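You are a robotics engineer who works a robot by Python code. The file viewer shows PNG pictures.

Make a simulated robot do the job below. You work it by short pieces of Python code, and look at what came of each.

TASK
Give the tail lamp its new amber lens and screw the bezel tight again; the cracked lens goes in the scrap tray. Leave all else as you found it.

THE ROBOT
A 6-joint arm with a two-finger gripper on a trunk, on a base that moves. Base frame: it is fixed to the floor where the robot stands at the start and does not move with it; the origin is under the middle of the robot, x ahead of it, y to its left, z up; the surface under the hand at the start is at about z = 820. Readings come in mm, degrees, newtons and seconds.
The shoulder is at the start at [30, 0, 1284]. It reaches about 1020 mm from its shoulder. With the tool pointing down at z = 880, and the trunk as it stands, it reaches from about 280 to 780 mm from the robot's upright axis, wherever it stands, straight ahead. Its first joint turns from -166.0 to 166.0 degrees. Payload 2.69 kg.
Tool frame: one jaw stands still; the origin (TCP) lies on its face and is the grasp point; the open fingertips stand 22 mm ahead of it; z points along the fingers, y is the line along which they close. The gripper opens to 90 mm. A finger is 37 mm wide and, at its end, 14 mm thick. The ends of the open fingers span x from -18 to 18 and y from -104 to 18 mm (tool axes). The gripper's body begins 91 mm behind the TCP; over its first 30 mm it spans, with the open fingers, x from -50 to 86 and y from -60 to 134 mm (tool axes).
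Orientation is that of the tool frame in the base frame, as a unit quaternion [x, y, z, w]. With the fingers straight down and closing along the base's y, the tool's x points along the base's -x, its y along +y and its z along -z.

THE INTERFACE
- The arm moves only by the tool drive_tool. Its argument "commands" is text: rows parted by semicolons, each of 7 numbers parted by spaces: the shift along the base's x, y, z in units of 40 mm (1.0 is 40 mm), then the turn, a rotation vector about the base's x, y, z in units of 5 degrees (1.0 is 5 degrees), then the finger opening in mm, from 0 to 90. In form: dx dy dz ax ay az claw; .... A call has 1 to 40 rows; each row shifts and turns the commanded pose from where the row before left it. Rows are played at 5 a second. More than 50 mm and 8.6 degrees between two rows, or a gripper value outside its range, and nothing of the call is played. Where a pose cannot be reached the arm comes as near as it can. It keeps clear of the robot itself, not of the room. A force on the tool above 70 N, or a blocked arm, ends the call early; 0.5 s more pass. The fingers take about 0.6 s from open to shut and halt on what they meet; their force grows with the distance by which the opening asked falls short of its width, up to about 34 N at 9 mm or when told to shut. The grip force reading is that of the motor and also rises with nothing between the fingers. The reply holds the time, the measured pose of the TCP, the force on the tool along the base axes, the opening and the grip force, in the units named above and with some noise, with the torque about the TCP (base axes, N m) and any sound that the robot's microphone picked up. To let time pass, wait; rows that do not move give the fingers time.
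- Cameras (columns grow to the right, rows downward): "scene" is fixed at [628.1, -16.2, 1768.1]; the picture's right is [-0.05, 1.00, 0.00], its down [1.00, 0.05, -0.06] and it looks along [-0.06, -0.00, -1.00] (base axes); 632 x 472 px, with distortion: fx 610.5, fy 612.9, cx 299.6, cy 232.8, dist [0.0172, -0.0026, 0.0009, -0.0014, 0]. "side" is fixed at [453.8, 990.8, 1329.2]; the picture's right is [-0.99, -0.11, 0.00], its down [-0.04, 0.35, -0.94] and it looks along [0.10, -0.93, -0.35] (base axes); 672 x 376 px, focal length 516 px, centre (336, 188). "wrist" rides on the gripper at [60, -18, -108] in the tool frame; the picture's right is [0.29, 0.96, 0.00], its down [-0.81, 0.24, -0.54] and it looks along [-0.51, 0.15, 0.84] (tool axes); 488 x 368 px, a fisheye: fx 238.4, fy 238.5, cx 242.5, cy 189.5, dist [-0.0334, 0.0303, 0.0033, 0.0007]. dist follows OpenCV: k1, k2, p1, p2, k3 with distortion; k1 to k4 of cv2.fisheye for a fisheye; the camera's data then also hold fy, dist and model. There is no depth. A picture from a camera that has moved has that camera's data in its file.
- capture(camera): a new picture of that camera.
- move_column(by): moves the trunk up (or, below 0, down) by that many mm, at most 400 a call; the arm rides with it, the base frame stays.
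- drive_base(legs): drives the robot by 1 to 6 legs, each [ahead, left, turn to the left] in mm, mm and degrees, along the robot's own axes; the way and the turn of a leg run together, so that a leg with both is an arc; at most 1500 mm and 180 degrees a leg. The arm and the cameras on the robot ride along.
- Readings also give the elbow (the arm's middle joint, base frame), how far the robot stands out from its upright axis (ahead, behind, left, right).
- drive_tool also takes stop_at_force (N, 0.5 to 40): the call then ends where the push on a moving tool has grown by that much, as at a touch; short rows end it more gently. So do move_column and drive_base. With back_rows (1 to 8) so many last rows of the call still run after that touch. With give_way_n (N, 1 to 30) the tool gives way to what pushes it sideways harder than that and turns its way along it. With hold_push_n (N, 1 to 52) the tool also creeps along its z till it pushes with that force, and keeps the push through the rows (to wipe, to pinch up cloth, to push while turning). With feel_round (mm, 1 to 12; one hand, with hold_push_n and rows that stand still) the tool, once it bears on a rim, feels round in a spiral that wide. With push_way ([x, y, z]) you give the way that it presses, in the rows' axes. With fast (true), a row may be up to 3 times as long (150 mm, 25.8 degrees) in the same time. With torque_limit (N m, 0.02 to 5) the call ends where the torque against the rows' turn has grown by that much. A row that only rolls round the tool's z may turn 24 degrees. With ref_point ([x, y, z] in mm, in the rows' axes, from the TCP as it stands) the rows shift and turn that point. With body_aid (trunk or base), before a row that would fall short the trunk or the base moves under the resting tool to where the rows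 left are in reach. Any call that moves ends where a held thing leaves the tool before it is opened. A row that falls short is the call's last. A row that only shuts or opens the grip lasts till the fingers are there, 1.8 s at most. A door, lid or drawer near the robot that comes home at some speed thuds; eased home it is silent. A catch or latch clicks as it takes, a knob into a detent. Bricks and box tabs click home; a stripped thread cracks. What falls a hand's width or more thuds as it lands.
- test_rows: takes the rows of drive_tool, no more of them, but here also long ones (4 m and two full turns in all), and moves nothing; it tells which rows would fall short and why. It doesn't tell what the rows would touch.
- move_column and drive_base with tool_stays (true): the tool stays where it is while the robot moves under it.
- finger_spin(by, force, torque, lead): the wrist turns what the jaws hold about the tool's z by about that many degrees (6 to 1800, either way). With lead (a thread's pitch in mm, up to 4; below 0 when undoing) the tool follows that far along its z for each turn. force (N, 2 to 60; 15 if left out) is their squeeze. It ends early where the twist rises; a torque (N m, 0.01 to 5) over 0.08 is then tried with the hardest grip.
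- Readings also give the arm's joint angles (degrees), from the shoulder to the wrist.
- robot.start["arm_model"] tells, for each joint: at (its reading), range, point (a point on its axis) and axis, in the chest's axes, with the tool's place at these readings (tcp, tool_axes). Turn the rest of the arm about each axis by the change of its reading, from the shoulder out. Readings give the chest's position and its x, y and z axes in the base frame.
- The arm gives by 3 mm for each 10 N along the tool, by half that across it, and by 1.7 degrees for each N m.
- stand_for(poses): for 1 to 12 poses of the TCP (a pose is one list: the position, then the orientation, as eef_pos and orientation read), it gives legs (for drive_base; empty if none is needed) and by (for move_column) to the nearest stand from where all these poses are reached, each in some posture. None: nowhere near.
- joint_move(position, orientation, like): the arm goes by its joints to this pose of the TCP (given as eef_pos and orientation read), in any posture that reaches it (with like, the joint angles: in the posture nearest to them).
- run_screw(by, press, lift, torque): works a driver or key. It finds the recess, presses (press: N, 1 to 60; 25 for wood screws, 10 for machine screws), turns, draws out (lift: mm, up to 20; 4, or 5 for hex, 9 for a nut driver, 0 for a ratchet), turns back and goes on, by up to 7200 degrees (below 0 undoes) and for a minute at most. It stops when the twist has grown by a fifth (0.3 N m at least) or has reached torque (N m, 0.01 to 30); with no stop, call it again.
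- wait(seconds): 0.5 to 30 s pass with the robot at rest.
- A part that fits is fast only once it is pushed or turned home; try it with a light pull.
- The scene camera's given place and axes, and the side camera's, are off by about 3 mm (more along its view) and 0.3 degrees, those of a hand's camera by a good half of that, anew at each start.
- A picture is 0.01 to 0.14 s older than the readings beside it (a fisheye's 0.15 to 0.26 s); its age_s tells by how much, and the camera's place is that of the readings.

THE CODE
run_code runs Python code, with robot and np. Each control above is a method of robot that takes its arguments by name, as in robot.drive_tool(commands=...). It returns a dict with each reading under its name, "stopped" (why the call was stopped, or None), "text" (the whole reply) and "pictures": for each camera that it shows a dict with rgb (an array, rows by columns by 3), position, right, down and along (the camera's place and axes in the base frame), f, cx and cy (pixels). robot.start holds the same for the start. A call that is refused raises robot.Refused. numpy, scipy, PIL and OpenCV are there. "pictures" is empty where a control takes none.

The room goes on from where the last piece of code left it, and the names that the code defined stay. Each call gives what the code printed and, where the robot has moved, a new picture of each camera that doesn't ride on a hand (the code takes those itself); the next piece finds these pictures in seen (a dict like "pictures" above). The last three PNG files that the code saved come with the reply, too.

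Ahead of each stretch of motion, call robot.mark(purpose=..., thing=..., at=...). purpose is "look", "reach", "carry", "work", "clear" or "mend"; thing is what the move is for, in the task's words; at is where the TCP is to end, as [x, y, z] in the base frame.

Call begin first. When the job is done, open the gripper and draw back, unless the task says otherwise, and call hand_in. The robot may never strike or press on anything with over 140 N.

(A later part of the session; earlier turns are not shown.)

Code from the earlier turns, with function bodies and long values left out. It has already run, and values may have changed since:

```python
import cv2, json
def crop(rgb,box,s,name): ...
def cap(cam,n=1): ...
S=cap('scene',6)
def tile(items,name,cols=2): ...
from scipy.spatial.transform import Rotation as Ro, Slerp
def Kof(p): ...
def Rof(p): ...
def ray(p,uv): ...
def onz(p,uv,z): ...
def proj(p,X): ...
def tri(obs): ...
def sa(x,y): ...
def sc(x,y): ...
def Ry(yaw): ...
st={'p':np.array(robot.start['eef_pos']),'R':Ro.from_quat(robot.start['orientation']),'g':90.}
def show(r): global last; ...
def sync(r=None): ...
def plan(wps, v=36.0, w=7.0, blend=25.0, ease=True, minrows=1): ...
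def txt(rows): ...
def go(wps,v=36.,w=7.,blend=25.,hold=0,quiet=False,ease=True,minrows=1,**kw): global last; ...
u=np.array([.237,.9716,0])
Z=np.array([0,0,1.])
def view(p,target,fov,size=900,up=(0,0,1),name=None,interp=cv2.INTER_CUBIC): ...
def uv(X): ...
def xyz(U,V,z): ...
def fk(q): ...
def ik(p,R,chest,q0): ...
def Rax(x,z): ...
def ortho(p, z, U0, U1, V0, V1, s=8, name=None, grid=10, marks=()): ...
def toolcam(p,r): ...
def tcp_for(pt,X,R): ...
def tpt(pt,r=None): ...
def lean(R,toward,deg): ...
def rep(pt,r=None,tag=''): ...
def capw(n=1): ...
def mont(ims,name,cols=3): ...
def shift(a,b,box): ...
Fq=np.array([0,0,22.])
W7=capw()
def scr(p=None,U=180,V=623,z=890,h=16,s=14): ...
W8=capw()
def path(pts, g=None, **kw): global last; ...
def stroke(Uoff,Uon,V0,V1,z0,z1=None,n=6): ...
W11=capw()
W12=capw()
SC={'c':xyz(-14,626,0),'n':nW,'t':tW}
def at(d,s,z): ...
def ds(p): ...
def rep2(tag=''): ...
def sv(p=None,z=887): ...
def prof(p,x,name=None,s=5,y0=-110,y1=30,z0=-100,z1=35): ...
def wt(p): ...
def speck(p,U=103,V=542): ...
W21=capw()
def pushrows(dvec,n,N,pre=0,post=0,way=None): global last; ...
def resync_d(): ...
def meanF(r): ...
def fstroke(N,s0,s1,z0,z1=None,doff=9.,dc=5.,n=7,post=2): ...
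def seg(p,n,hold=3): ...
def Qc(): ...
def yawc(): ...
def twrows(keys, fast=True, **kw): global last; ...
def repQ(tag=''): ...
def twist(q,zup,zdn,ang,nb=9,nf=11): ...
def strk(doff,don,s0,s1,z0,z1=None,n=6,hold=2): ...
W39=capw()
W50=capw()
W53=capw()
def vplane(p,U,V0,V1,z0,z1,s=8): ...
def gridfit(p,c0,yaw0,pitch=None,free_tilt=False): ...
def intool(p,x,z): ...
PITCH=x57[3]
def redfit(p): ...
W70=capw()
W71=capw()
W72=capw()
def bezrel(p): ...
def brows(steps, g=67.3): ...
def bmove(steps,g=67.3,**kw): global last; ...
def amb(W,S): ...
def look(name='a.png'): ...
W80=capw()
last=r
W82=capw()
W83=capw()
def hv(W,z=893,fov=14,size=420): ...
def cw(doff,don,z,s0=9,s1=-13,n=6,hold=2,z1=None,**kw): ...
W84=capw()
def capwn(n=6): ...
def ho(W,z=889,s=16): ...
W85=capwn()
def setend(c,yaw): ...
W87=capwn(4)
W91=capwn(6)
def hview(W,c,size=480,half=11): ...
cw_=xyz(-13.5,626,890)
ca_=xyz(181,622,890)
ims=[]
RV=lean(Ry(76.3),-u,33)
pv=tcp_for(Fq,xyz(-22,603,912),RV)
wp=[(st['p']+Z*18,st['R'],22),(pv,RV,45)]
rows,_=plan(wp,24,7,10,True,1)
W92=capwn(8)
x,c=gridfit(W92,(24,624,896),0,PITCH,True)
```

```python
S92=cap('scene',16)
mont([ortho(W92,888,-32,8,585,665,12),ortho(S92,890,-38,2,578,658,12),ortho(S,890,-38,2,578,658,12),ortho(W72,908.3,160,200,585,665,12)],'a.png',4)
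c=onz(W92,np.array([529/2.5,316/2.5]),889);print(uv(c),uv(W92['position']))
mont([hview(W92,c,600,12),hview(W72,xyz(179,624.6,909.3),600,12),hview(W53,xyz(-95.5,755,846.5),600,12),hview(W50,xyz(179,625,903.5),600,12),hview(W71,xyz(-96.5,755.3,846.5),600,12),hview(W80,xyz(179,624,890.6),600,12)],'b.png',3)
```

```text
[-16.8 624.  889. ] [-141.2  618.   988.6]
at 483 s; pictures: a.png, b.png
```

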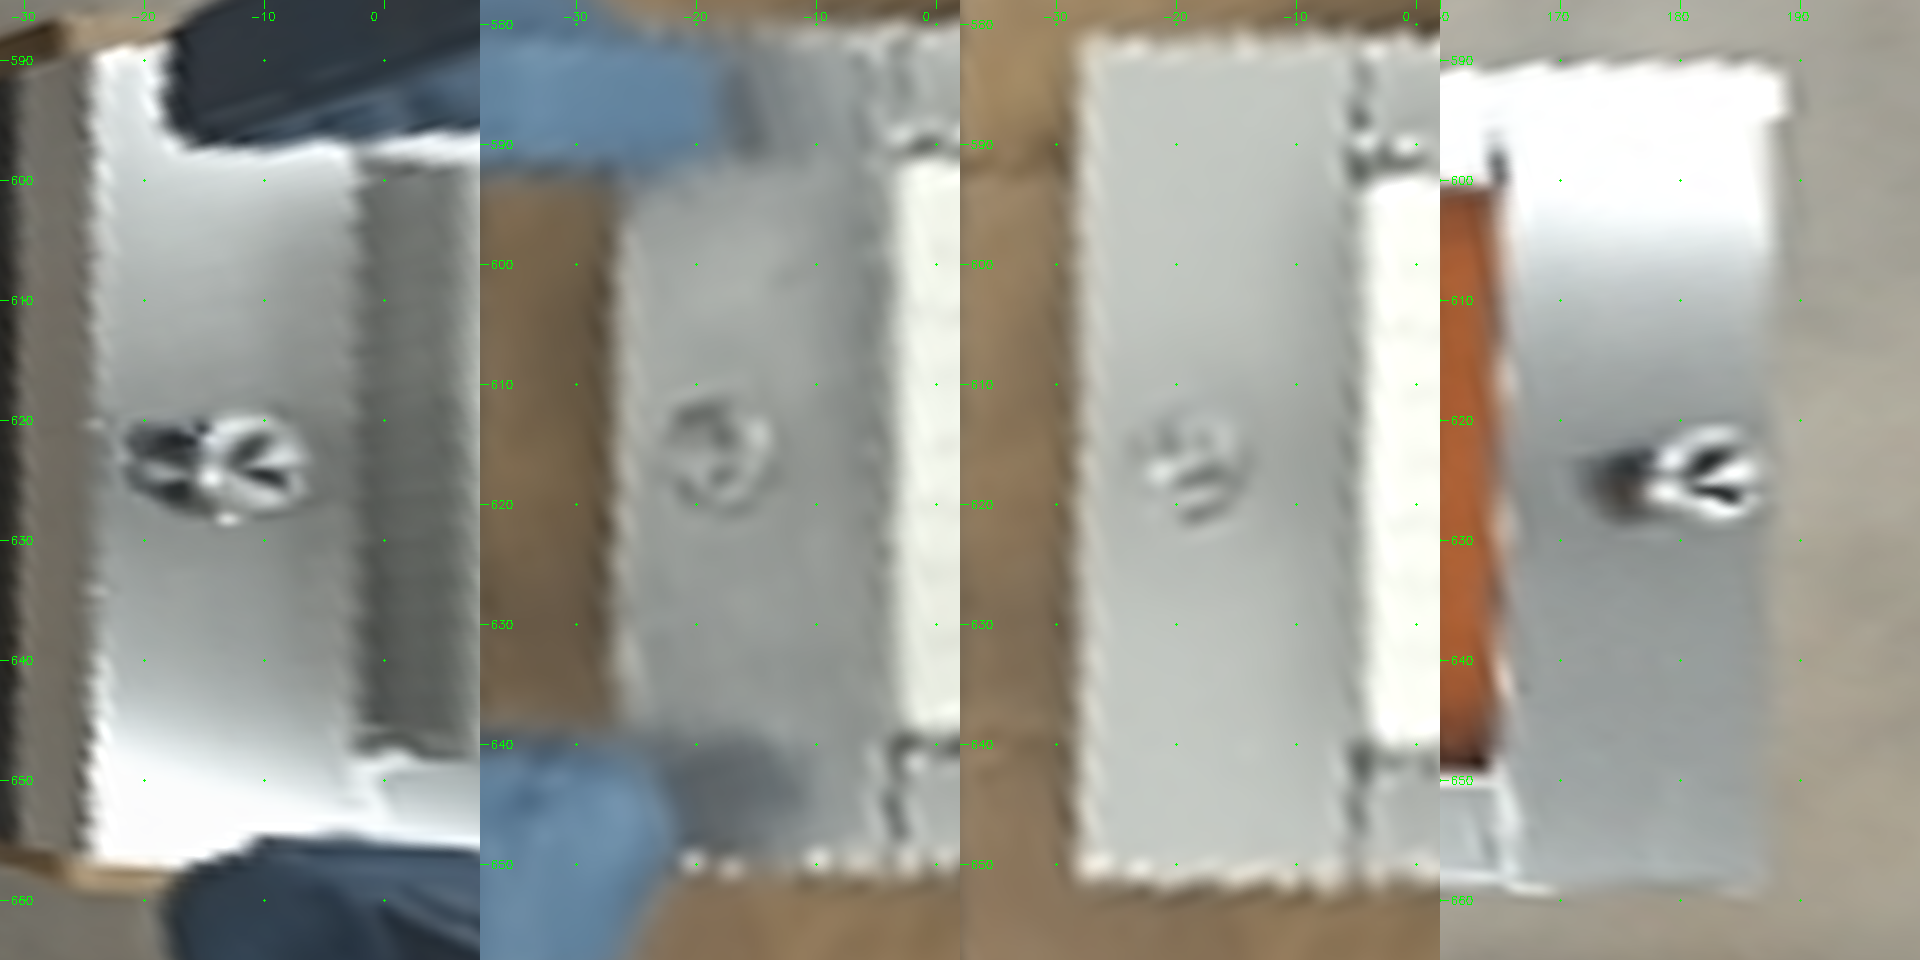

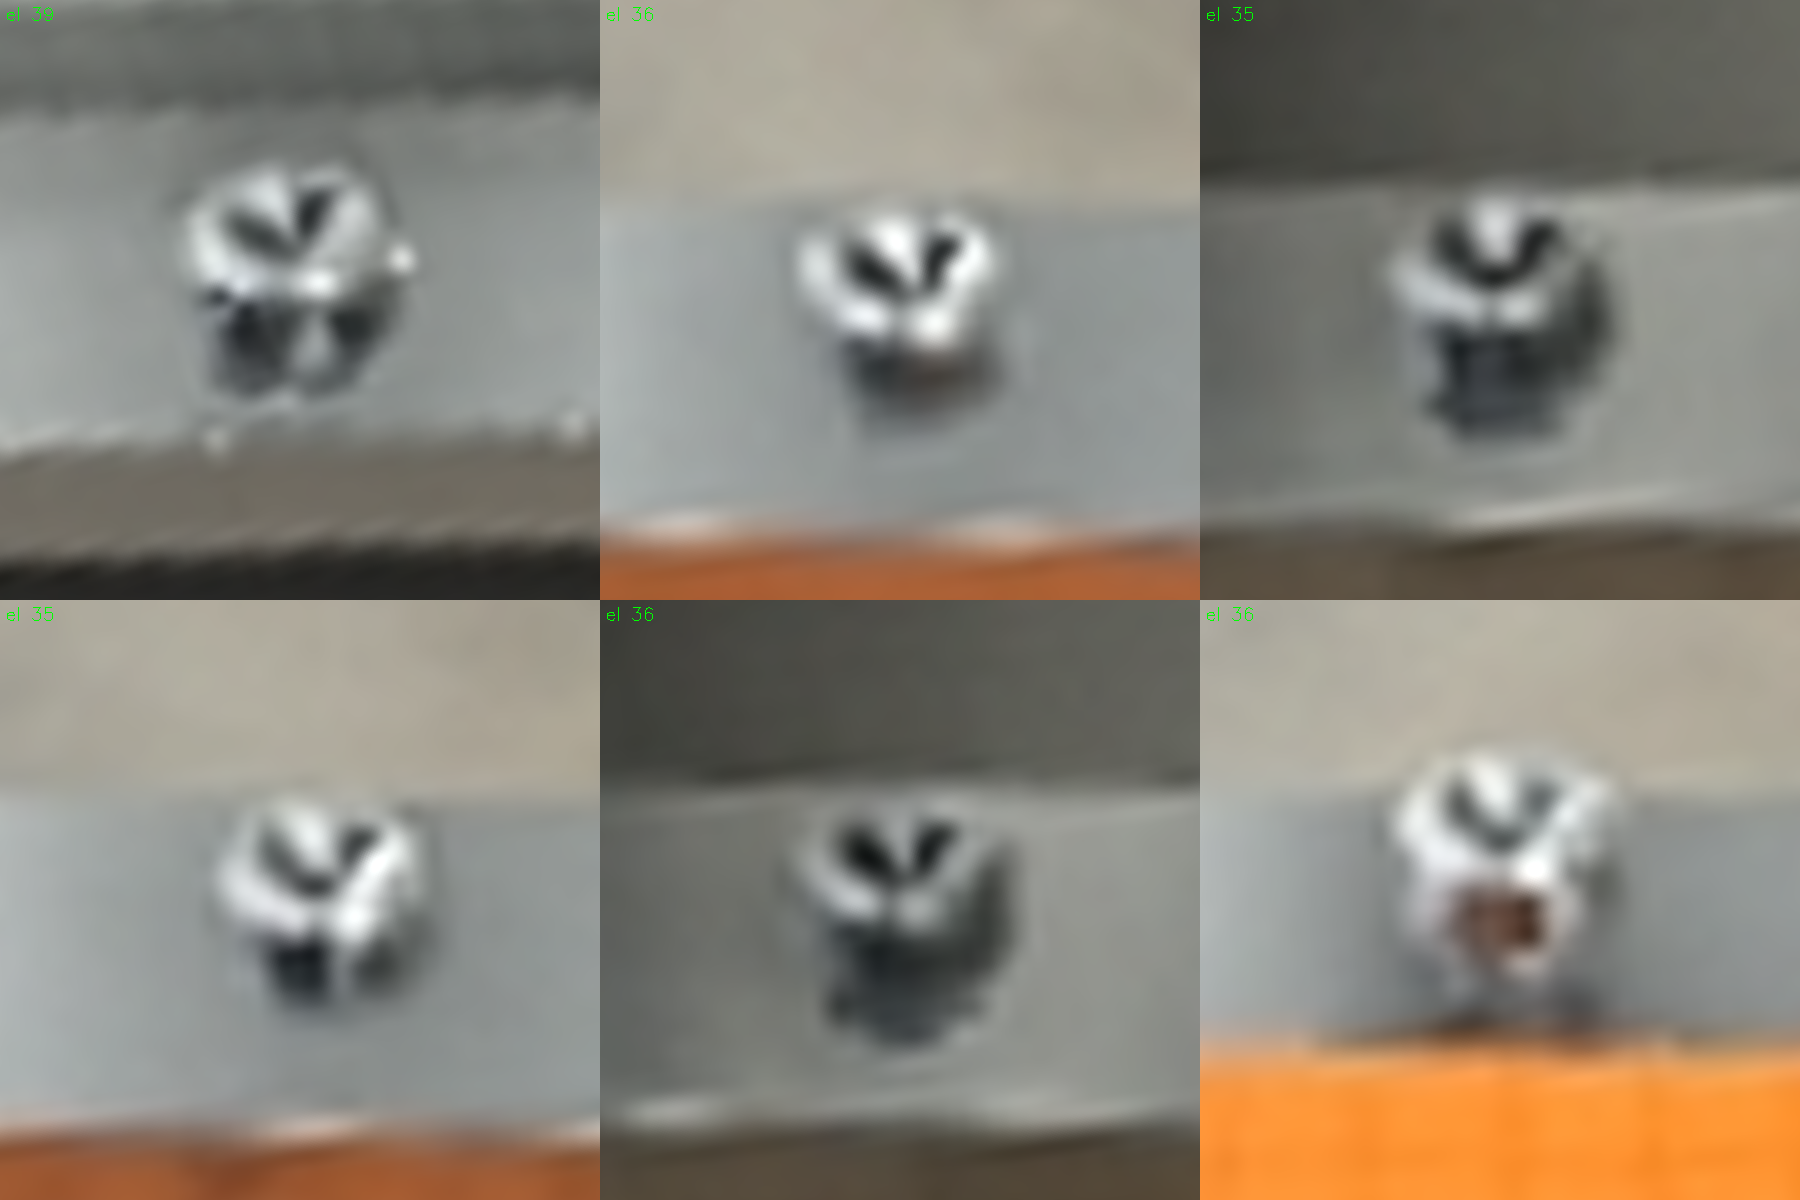

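```python
print(uv(W91['position']),uv(W92['position']),uv(W87['position']),uv(W12['position']),uv(W11['position']))
def enh(im):
    g=im.astype(float);lo,hi=np.percentile(g,[1,99.5]);return np.clip((g-lo)/(hi-lo)*255,0,255).astype(np.uint8)
mont([ortho(W91,888.5,-30,6,585,665,13),ortho(W87,888.5,-30,6,585,665,13),ortho(W12,887.5,-30,6,585,665,13),ortho(W11,887.5,-30,6,585,665,13)],'a.png',4)
```

```text
[ -27.6  674.5 1023.9] [-141.2  618.   988.6] [ -32.2  688.2 1020.2] [ -11.6  674.9 1017.7] [ -16.6  669.4 1027.6]
at 483 s; pictures: a.png
```

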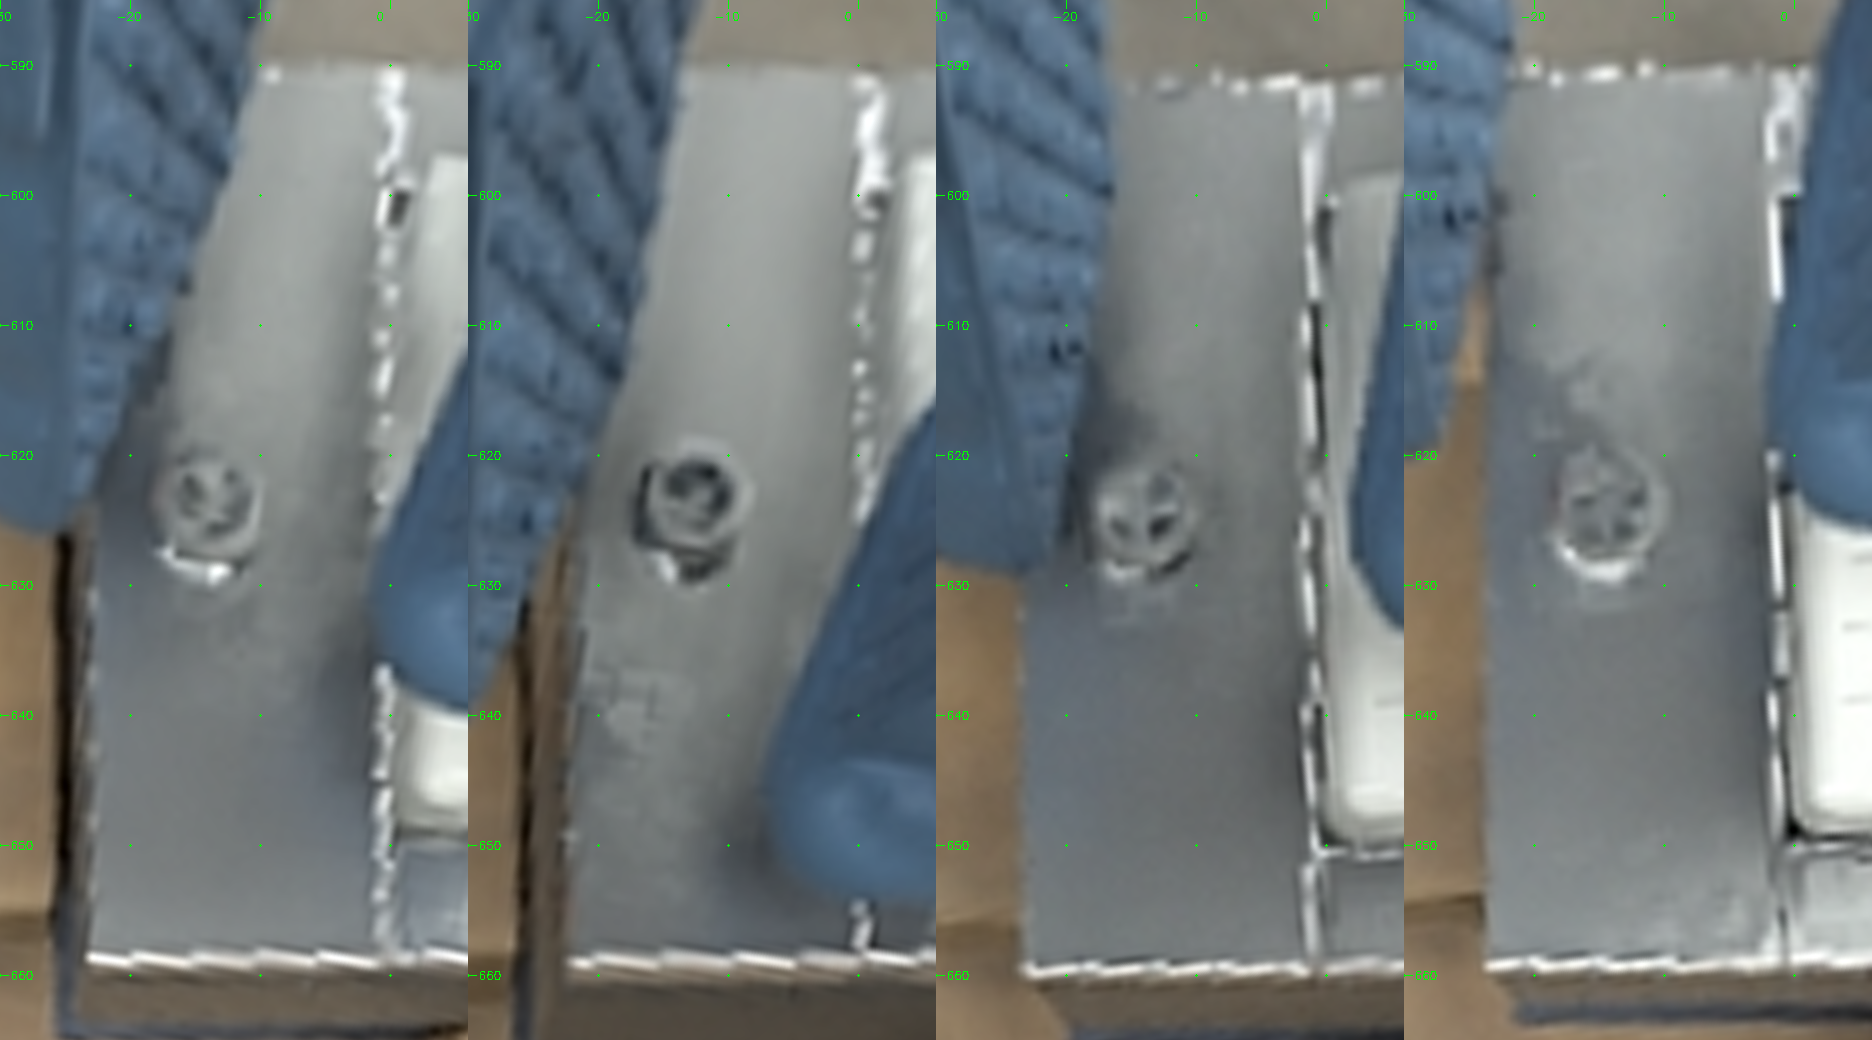

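```python
RA2=setend(xyz(181.5,621.5,0),-33.7)
robot.mark(purpose='reach',thing='bezel screw at the amber end',at=[float(x) for x in at(9,9,891)])
from scipy.spatial.transform import Slerp
Rmid=Slerp([0,1],Ro.concatenate([st['R'],RA2]))(0.15)
wp=[(tcp_for(Fq,xyz(5,606,930),Rmid),Rmid,40),(at(11,9,922),RA2,20),(at(11,9,903),RA2,20)]
rows,_=plan(wp,28,7.5,12,True,1);print(robot.test_rows(commands=txt(rows))['text'])
r=go(wp,v=28,w=7.5,blend=12,hold=3)
W93=capwn(4);rep2()
print(gridfit(W93,(84,622,896),0,PITCH))
crop(W93['rgb'],(0,0,488,368),2.5,'a.png');mont([sv(W93,889),sv(W93,896)],'b.png',3)
```

```text
every row is in reach
t 488.0 pos [642.0, 44.4, 924.6] rot [-33.8   0.1  -0.1] F [-0.2, -0.1, -0.4] T [0.03, -0.02, 0.01] w 20.2 gf 0.0 J [-19.8, 30.5, 0.0, 118.0, -0.1, 31.6, 53.3] stop None
   >> mean force: [0.29, -0.27, 0.43] | joints allow a turn about the tool's z of: [120.0, -220.0]
 t 488.0 d,s,z [ 10.   12.6 902.6] cmd [ 11.   9. 903.] F n,t,z [-0.2  0.1 -0.4] w 20.2
(array([ 71.02, 624.59,   1.36, 885.09]), np.float64(-1.03))
at 488 s; pictures: scene, side, a.png, b.png
```

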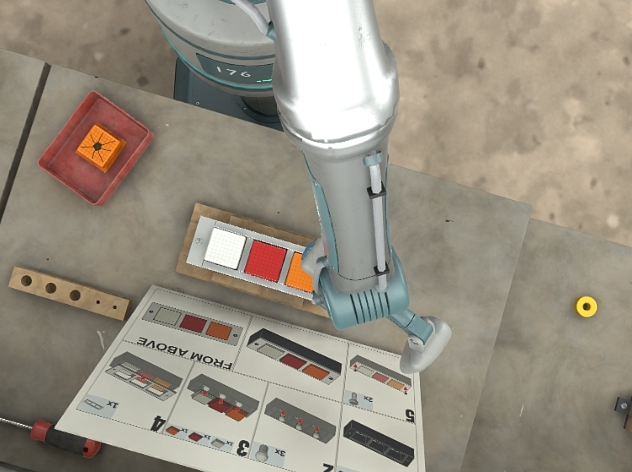

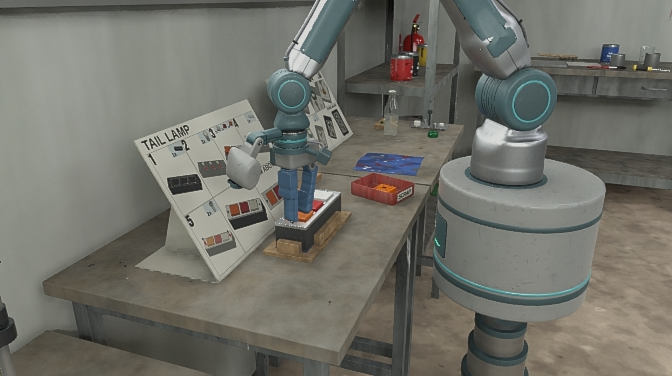

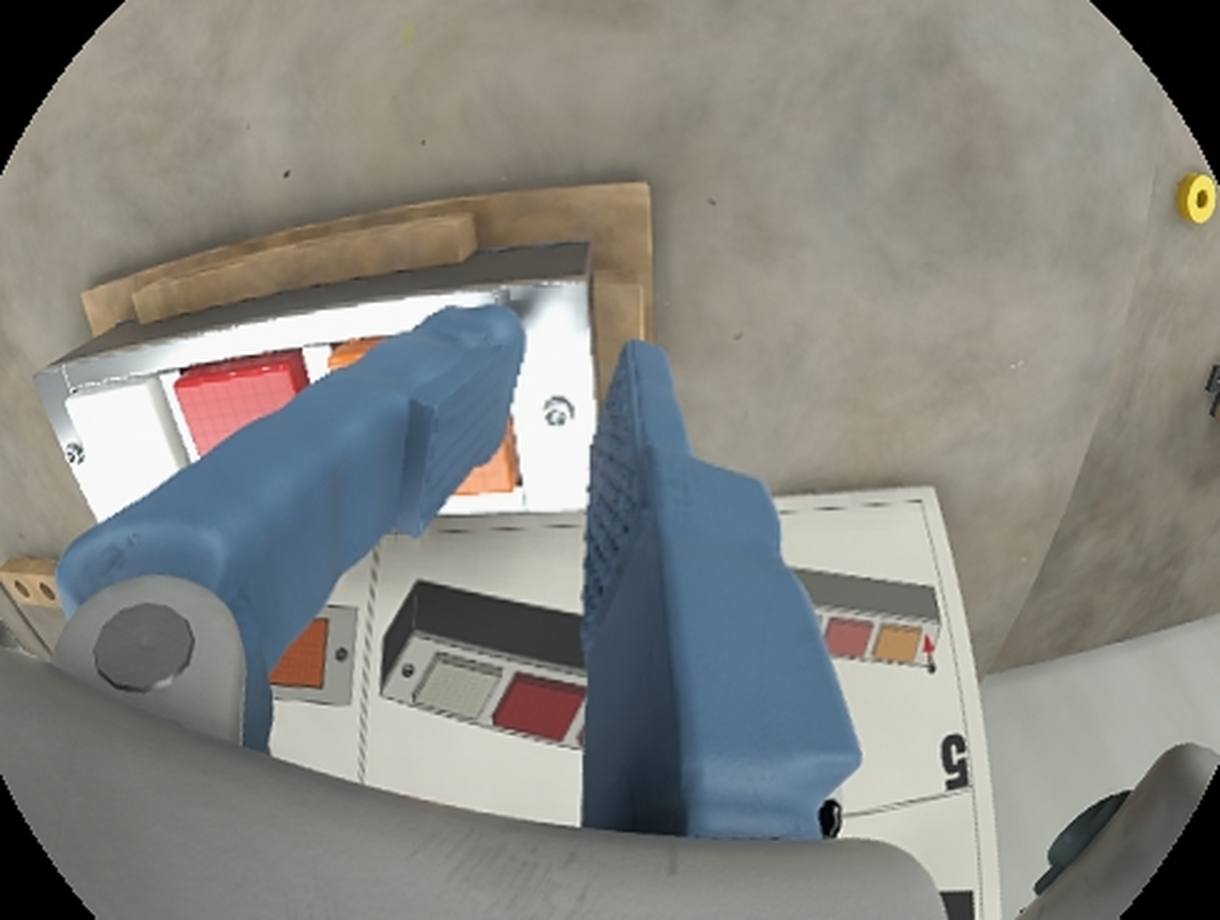

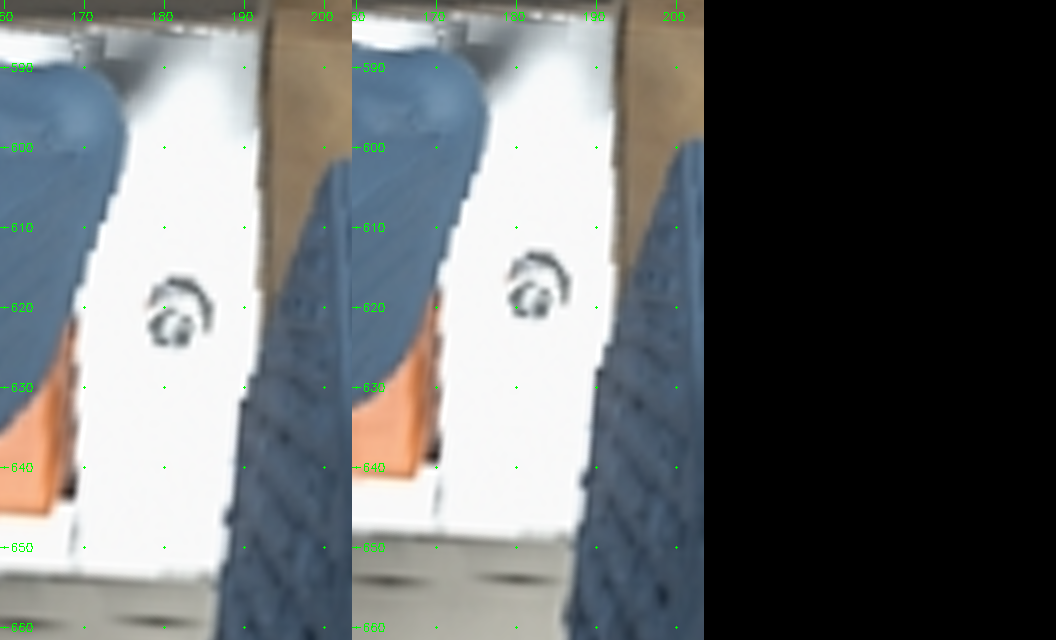

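```python
SC.update(c=xyz(181,619.5,0))
robot.mark(purpose='work',thing='bezel screw at the amber end',at=[float(x) for x in at(9,-13,890)])
r=path([(at(10,8,891.5),3),(at(0,7,891.3),3),(at(0,-13,891.3),6),(at(0,-13,891.3),2)]);f=meanF(r);print(ds(r['eef_pos']),f,round(f[1]/f[0],2))
WA=[capwn(3)]
f=cw(7.5,0,891,s0=8);WA.append(capwn(3))
mont([ortho(W,889,160,196,580,662,11) for W in WA]+[ortho(W7,889,160,196,580,662,11)],'a.png',4)
```

```text
[  3.9 -10.  890.9] [15.58  4.05  1.08] 0.26
t 493.9 [  5.7  -7.9 891. ] F [16.79  3.82  1.11] ratio 0.23
at 494 s; pictures: scene, side, a.png
```

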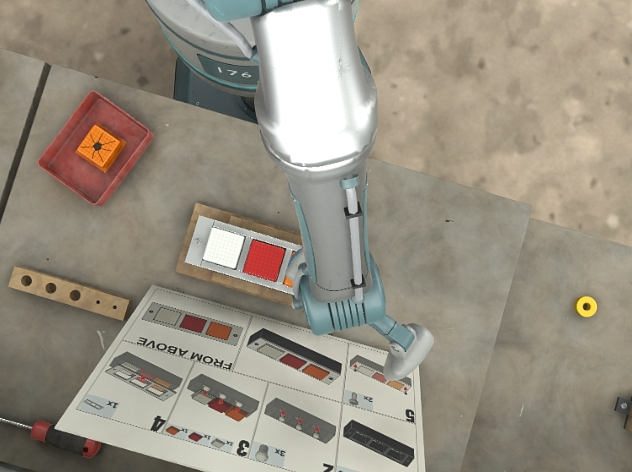

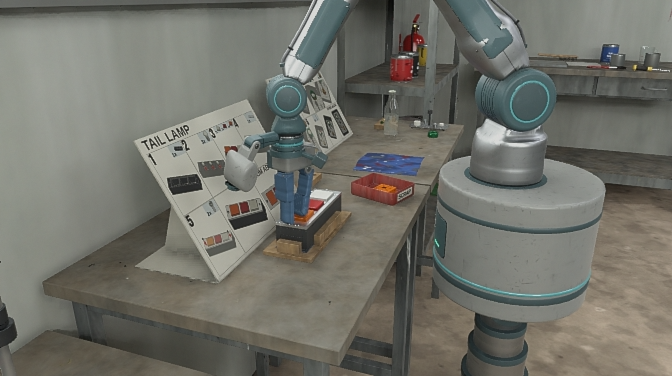

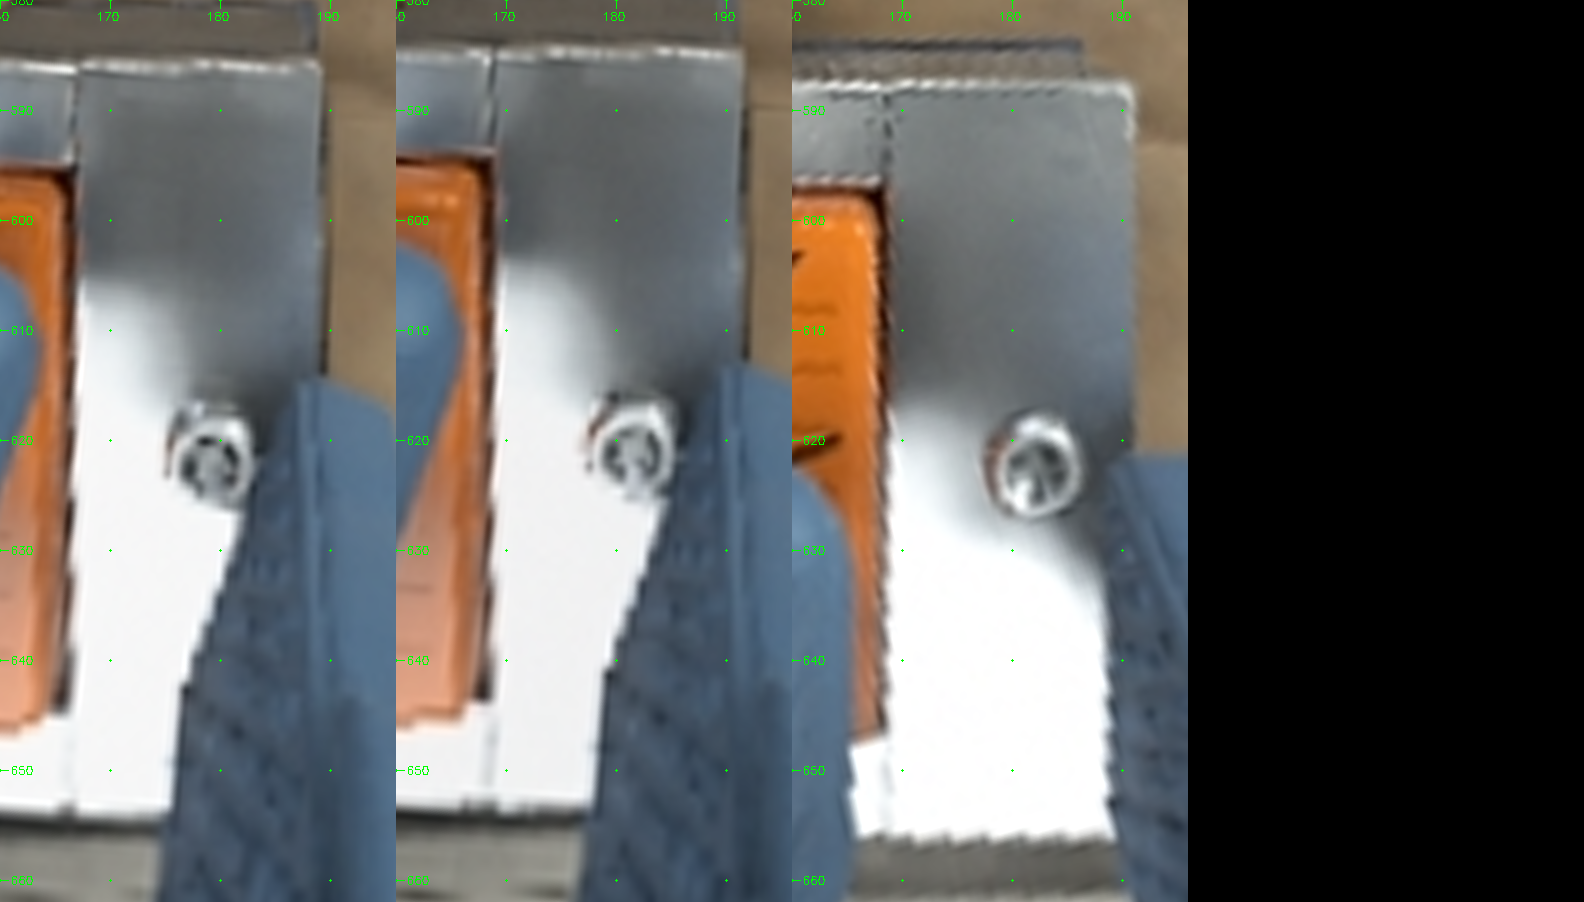

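```python
for z in (890.8,890.6,890.5,890.5,890.4,890.4):
    f=cw(7.5,0,z,s0=8,s1=-15);WA.append(capwn(2))
    if f[1]/f[0]>0.42: break
mont([ortho(W,889,166,194,580,662,9) for W in WA],'a.png',8)
```

```text
t 497.5 [  5.7 -10.5 891. ] F [11.89  3.62  0.46] ratio 0.3
t 500.8 [  5.4  -9.5 891.2] F [13.97  6.7   1.24] ratio 0.48
at 501 s; pictures: scene, side
```

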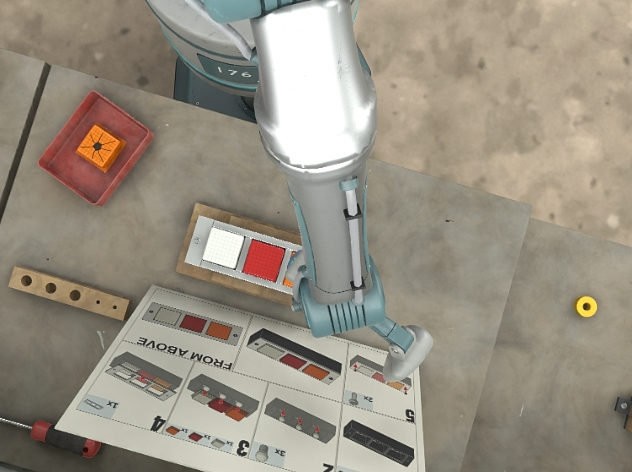

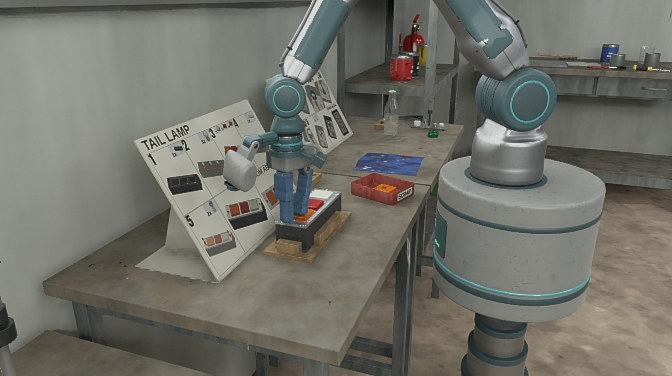

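```python
mont([ortho(W,889,166,194,580,662,12) for W in WA+[W7]],'a.png',5)
mont([hview(W,onz(W,proj(W,xyz(181,620,890)),890),400,10) for W in WA]+[hview(W7,ca_,400,10),hview(W8,ca_,400,10),hview(W39,ca_,400,10),hview(W21,ca_,400,10)],'b.png',4)
D95=cap('side',10);crop(D95['rgb'],(262,170,352,265),9,'c.png')
print([uv(W['position']) for W in WA+[W7]])
```

```text
[array([ 184.2,  567.6, 1020.8]), array([ 186.5,  566.1, 1020.9]), array([ 185.9,  568.8, 1021. ]), array([ 186.1,  568. , 1021.3]), array([ 170.4,  577.7, 1024.9])]
at 501 s; pictures: a.png, b.png, c.png
```

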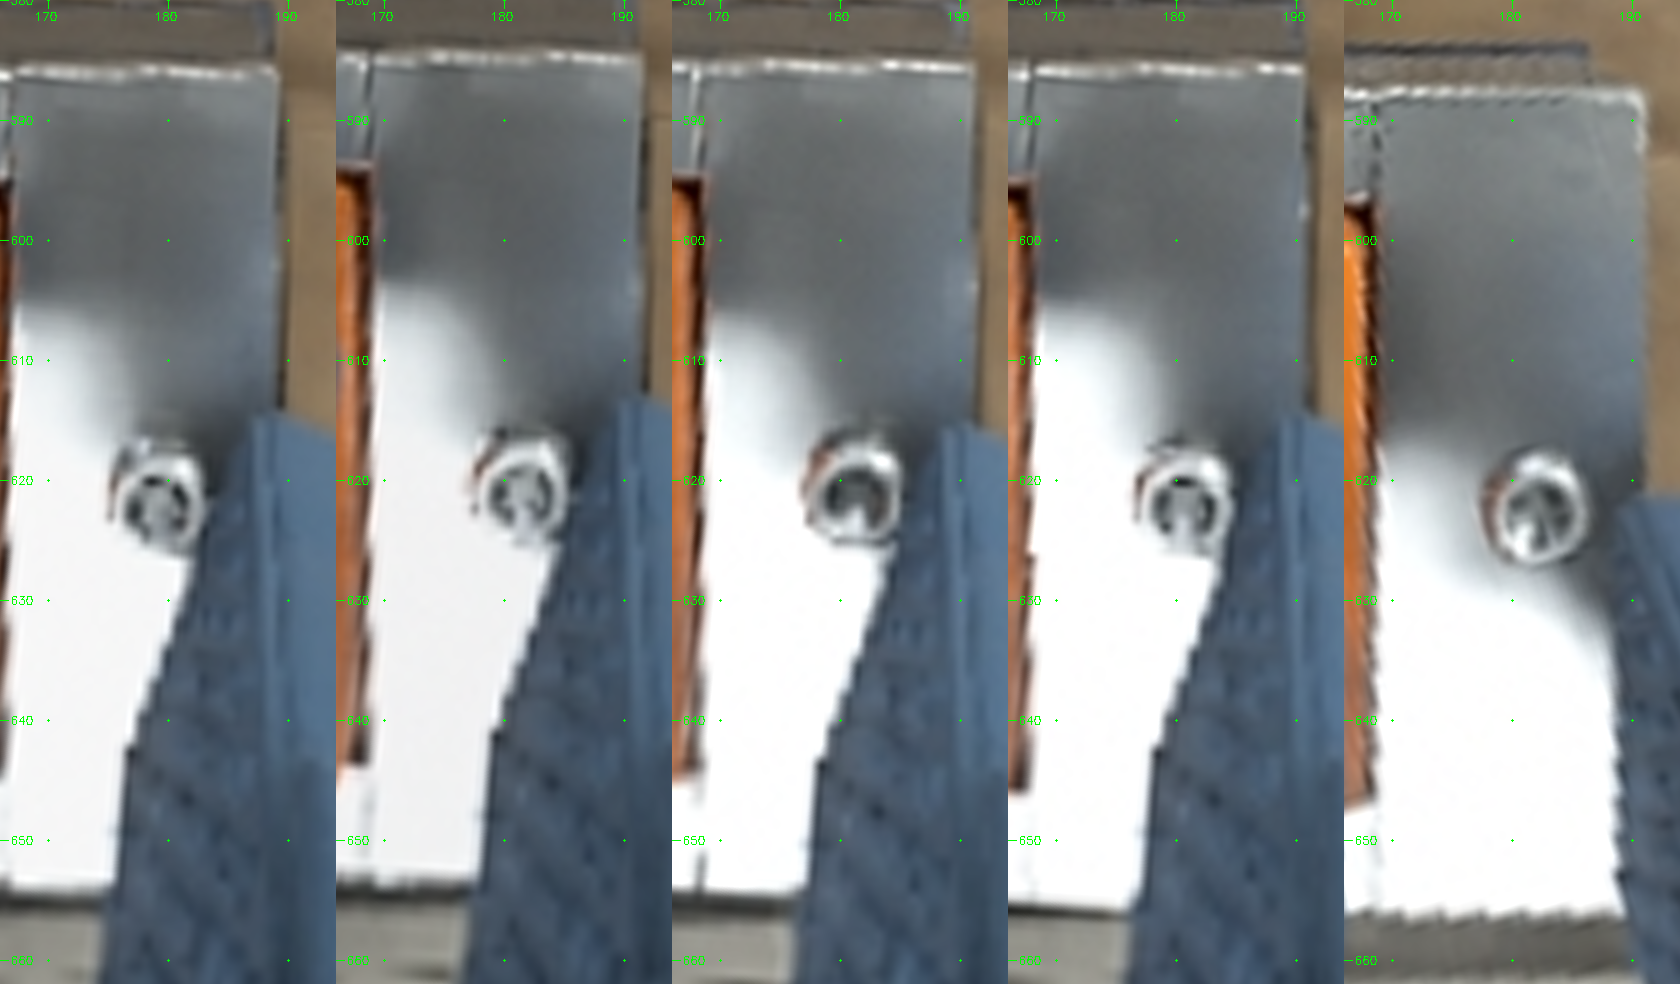

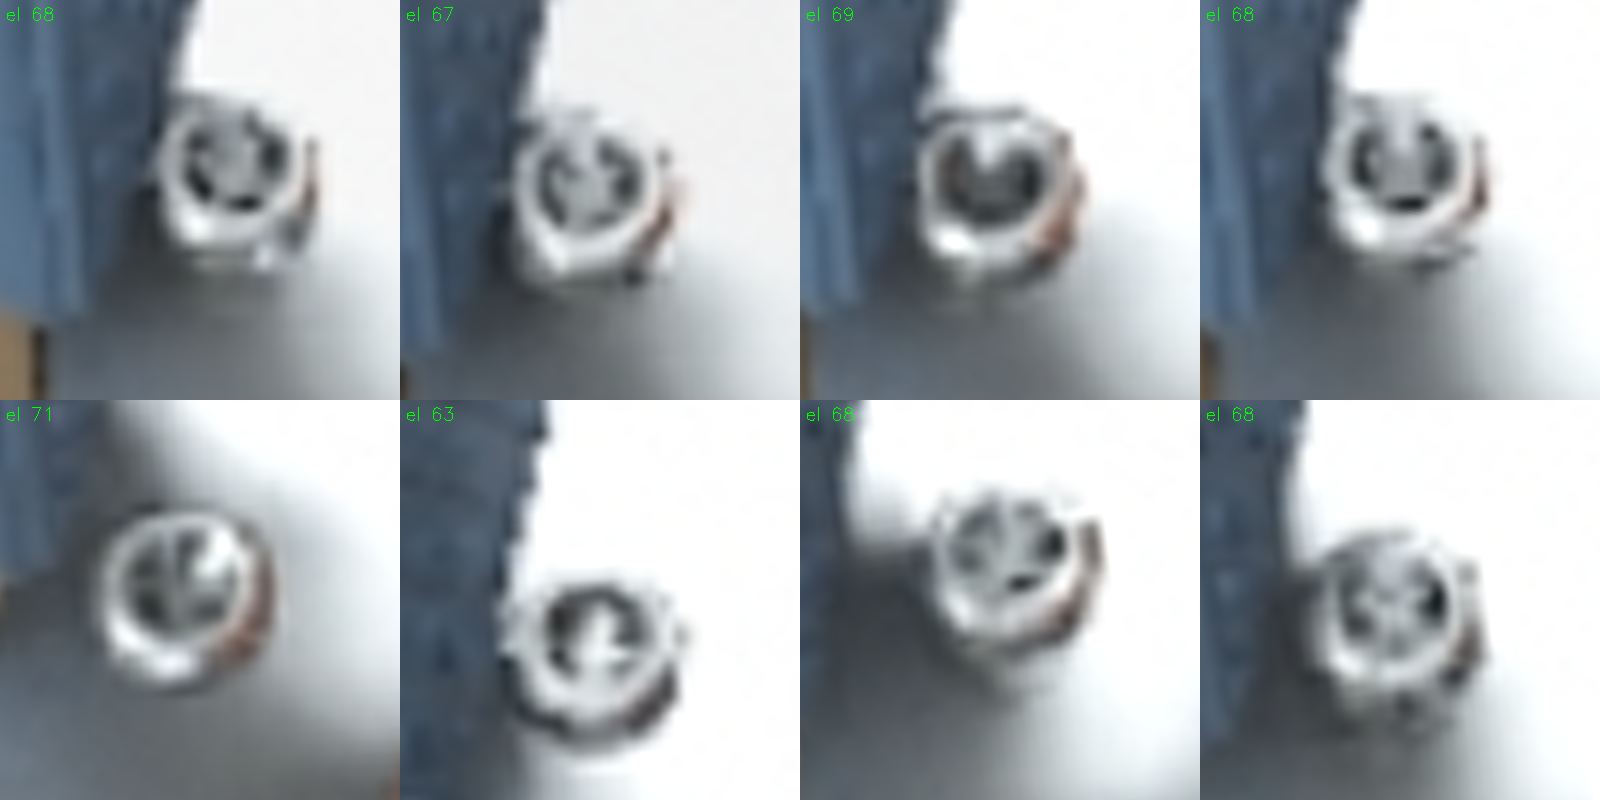

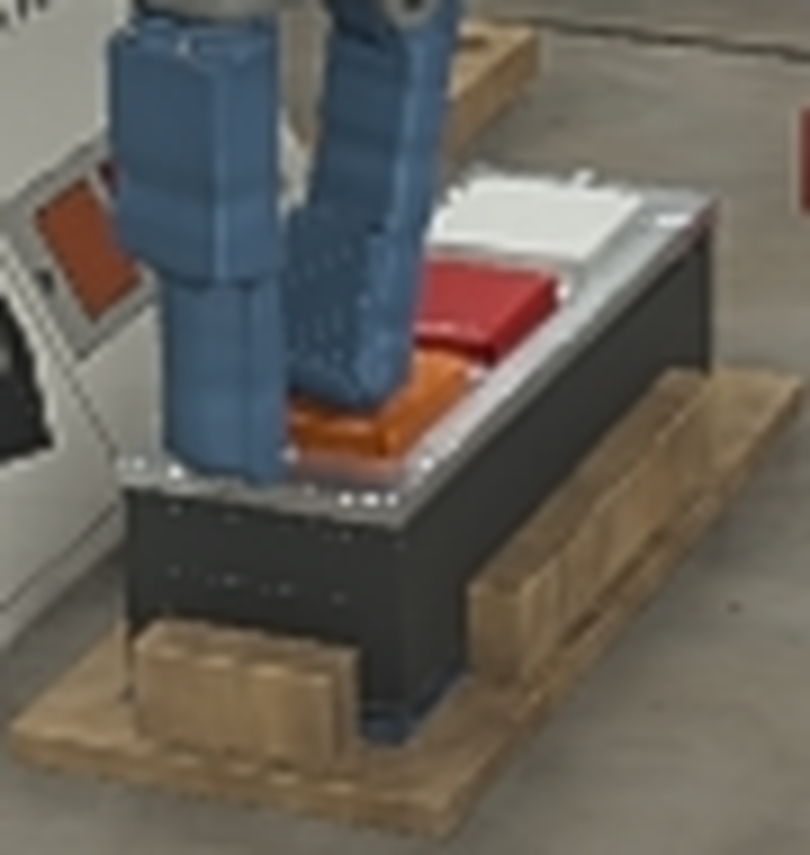

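```python
def at(d,s,z): return tcp_for(Fq,SC['c']+SC['n']*d+SC['t']*s+Z*z,SC['R'])
def dsq(X): return np.round([(X-SC['c'])@SC['n'],(X-SC['c'])@SC['t'],X[2]],1)
def cw2(doff,don,z,s0=8,s1=-15,n=6,hold=2,dz=-0.4,**kw):
    global last
    d,s,z0=dsq(st['p']+st['R'].apply(Fq));rot=(SC['R']*st['R'].inv()).as_rotvec(degrees=True)/5
    rows=[];p=st['p']
    for k,(q,m) in enumerate([(at(doff,s+1,z0),2),(at(doff,s0,z),3),(at(don,s0-1,z),2 if doff-don<11 else 3),(at(don,s1,z+dz),n),(at(don,s1,z+dz),hold)]):
        for i in range(m): rows.append(list((q-p)/40/m)+(list(rot/m) if k==1 else [0,0,0])+[20])
        p=q
    r=robot.drive_tool(commands=txt(rows),**kw);last=r
    if r['stopped']: sync(r);show(r)
    else: st['p'],st['R']=p,SC['R']
    f=meanF(r);print('t',r['t'],dsq(tpt(Fq)),'F',f,'ratio',round(f[1]/max(f[0],.1),2),'T',r['ft_torque'],[l for l in r['text'].split('\n') if 'sound' in l or 'heard' in l]);return f
SC['R']=lean(RA2,SC['n'],2.5)
for z in (890.8,890.7,890.6):
    f=cw2(7.5,-0.5,z);WA.append(capwn(2))
mont([ortho(W,889,166,194,580,662,12) for W in WA[3:]+[W7]],'a.png',5)
```

```text
t 504.3 [  5.4 -11.8 891.2] F [16.73  4.24  0.37] ratio 0.25 T [0.33, -0.12, -0.14] []
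t 507.8 [  4.4  -9.6 891.3] F [14.86  9.6   1.31] ratio 0.65 T [0.35, -0.01, -0.07] []
t 510.9 [  6.3  -8.6 890.2] F [13.91  7.76  0.88] ratio 0.56 T [0.28, -0.03, -0.06] []
at 511 s; pictures: scene, side, a.png
```

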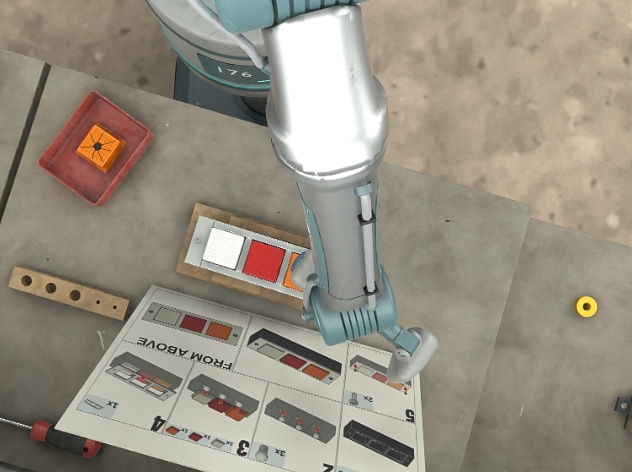

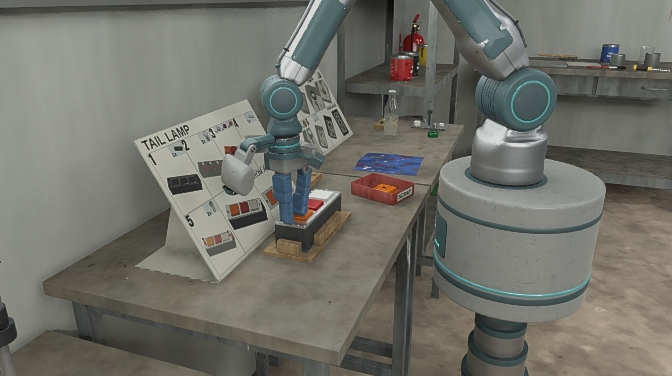

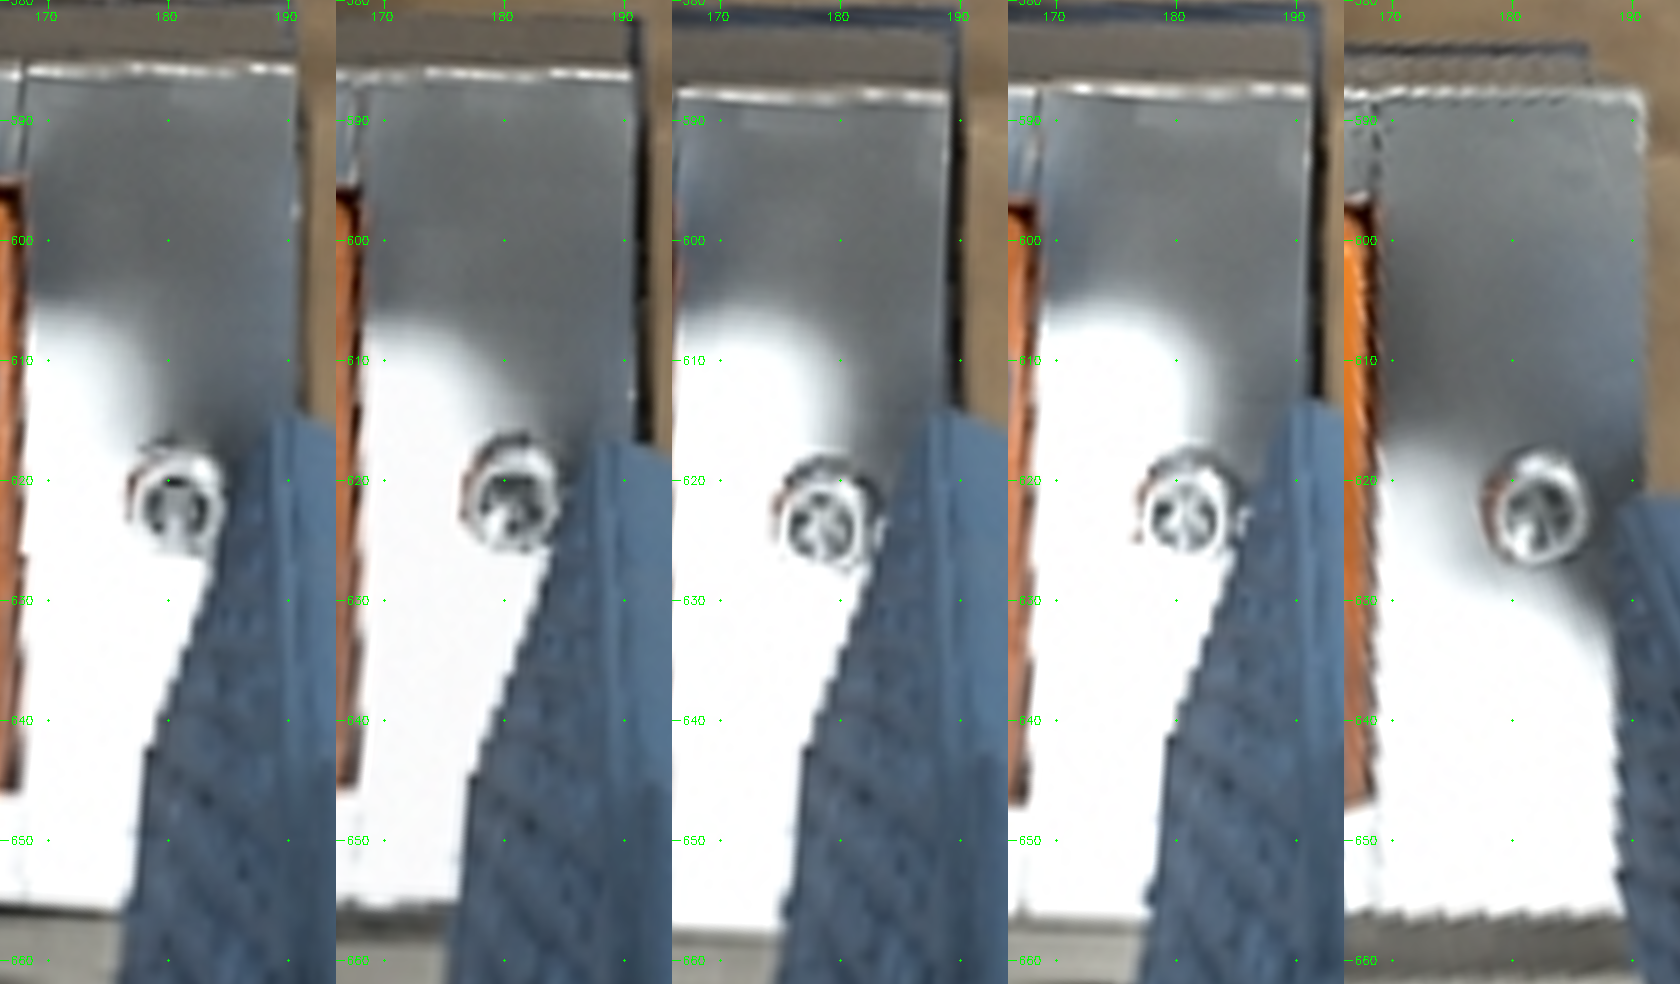

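```python
RA3=setend(xyz(181,620.3,0),-41);SC['R']=lean(RA3,SC['n'],3)
f=cw2(7.5,-7,890.4,s0=7,s1=-15,n=6,dz=0);WA.append(capwn(3))
mont([hview(W,onz(W,proj(W,xyz(180.5,622,890)),890),450,10) for W in WA[-3:]],'b.png',4)
```

```text
t 514.3 [  5.1  -8.5 892.9] F [29.58 18.22  4.28] ratio 0.62 T [0.69, -0.12, -0.2] []
at 514 s; pictures: scene, side, b.png
```

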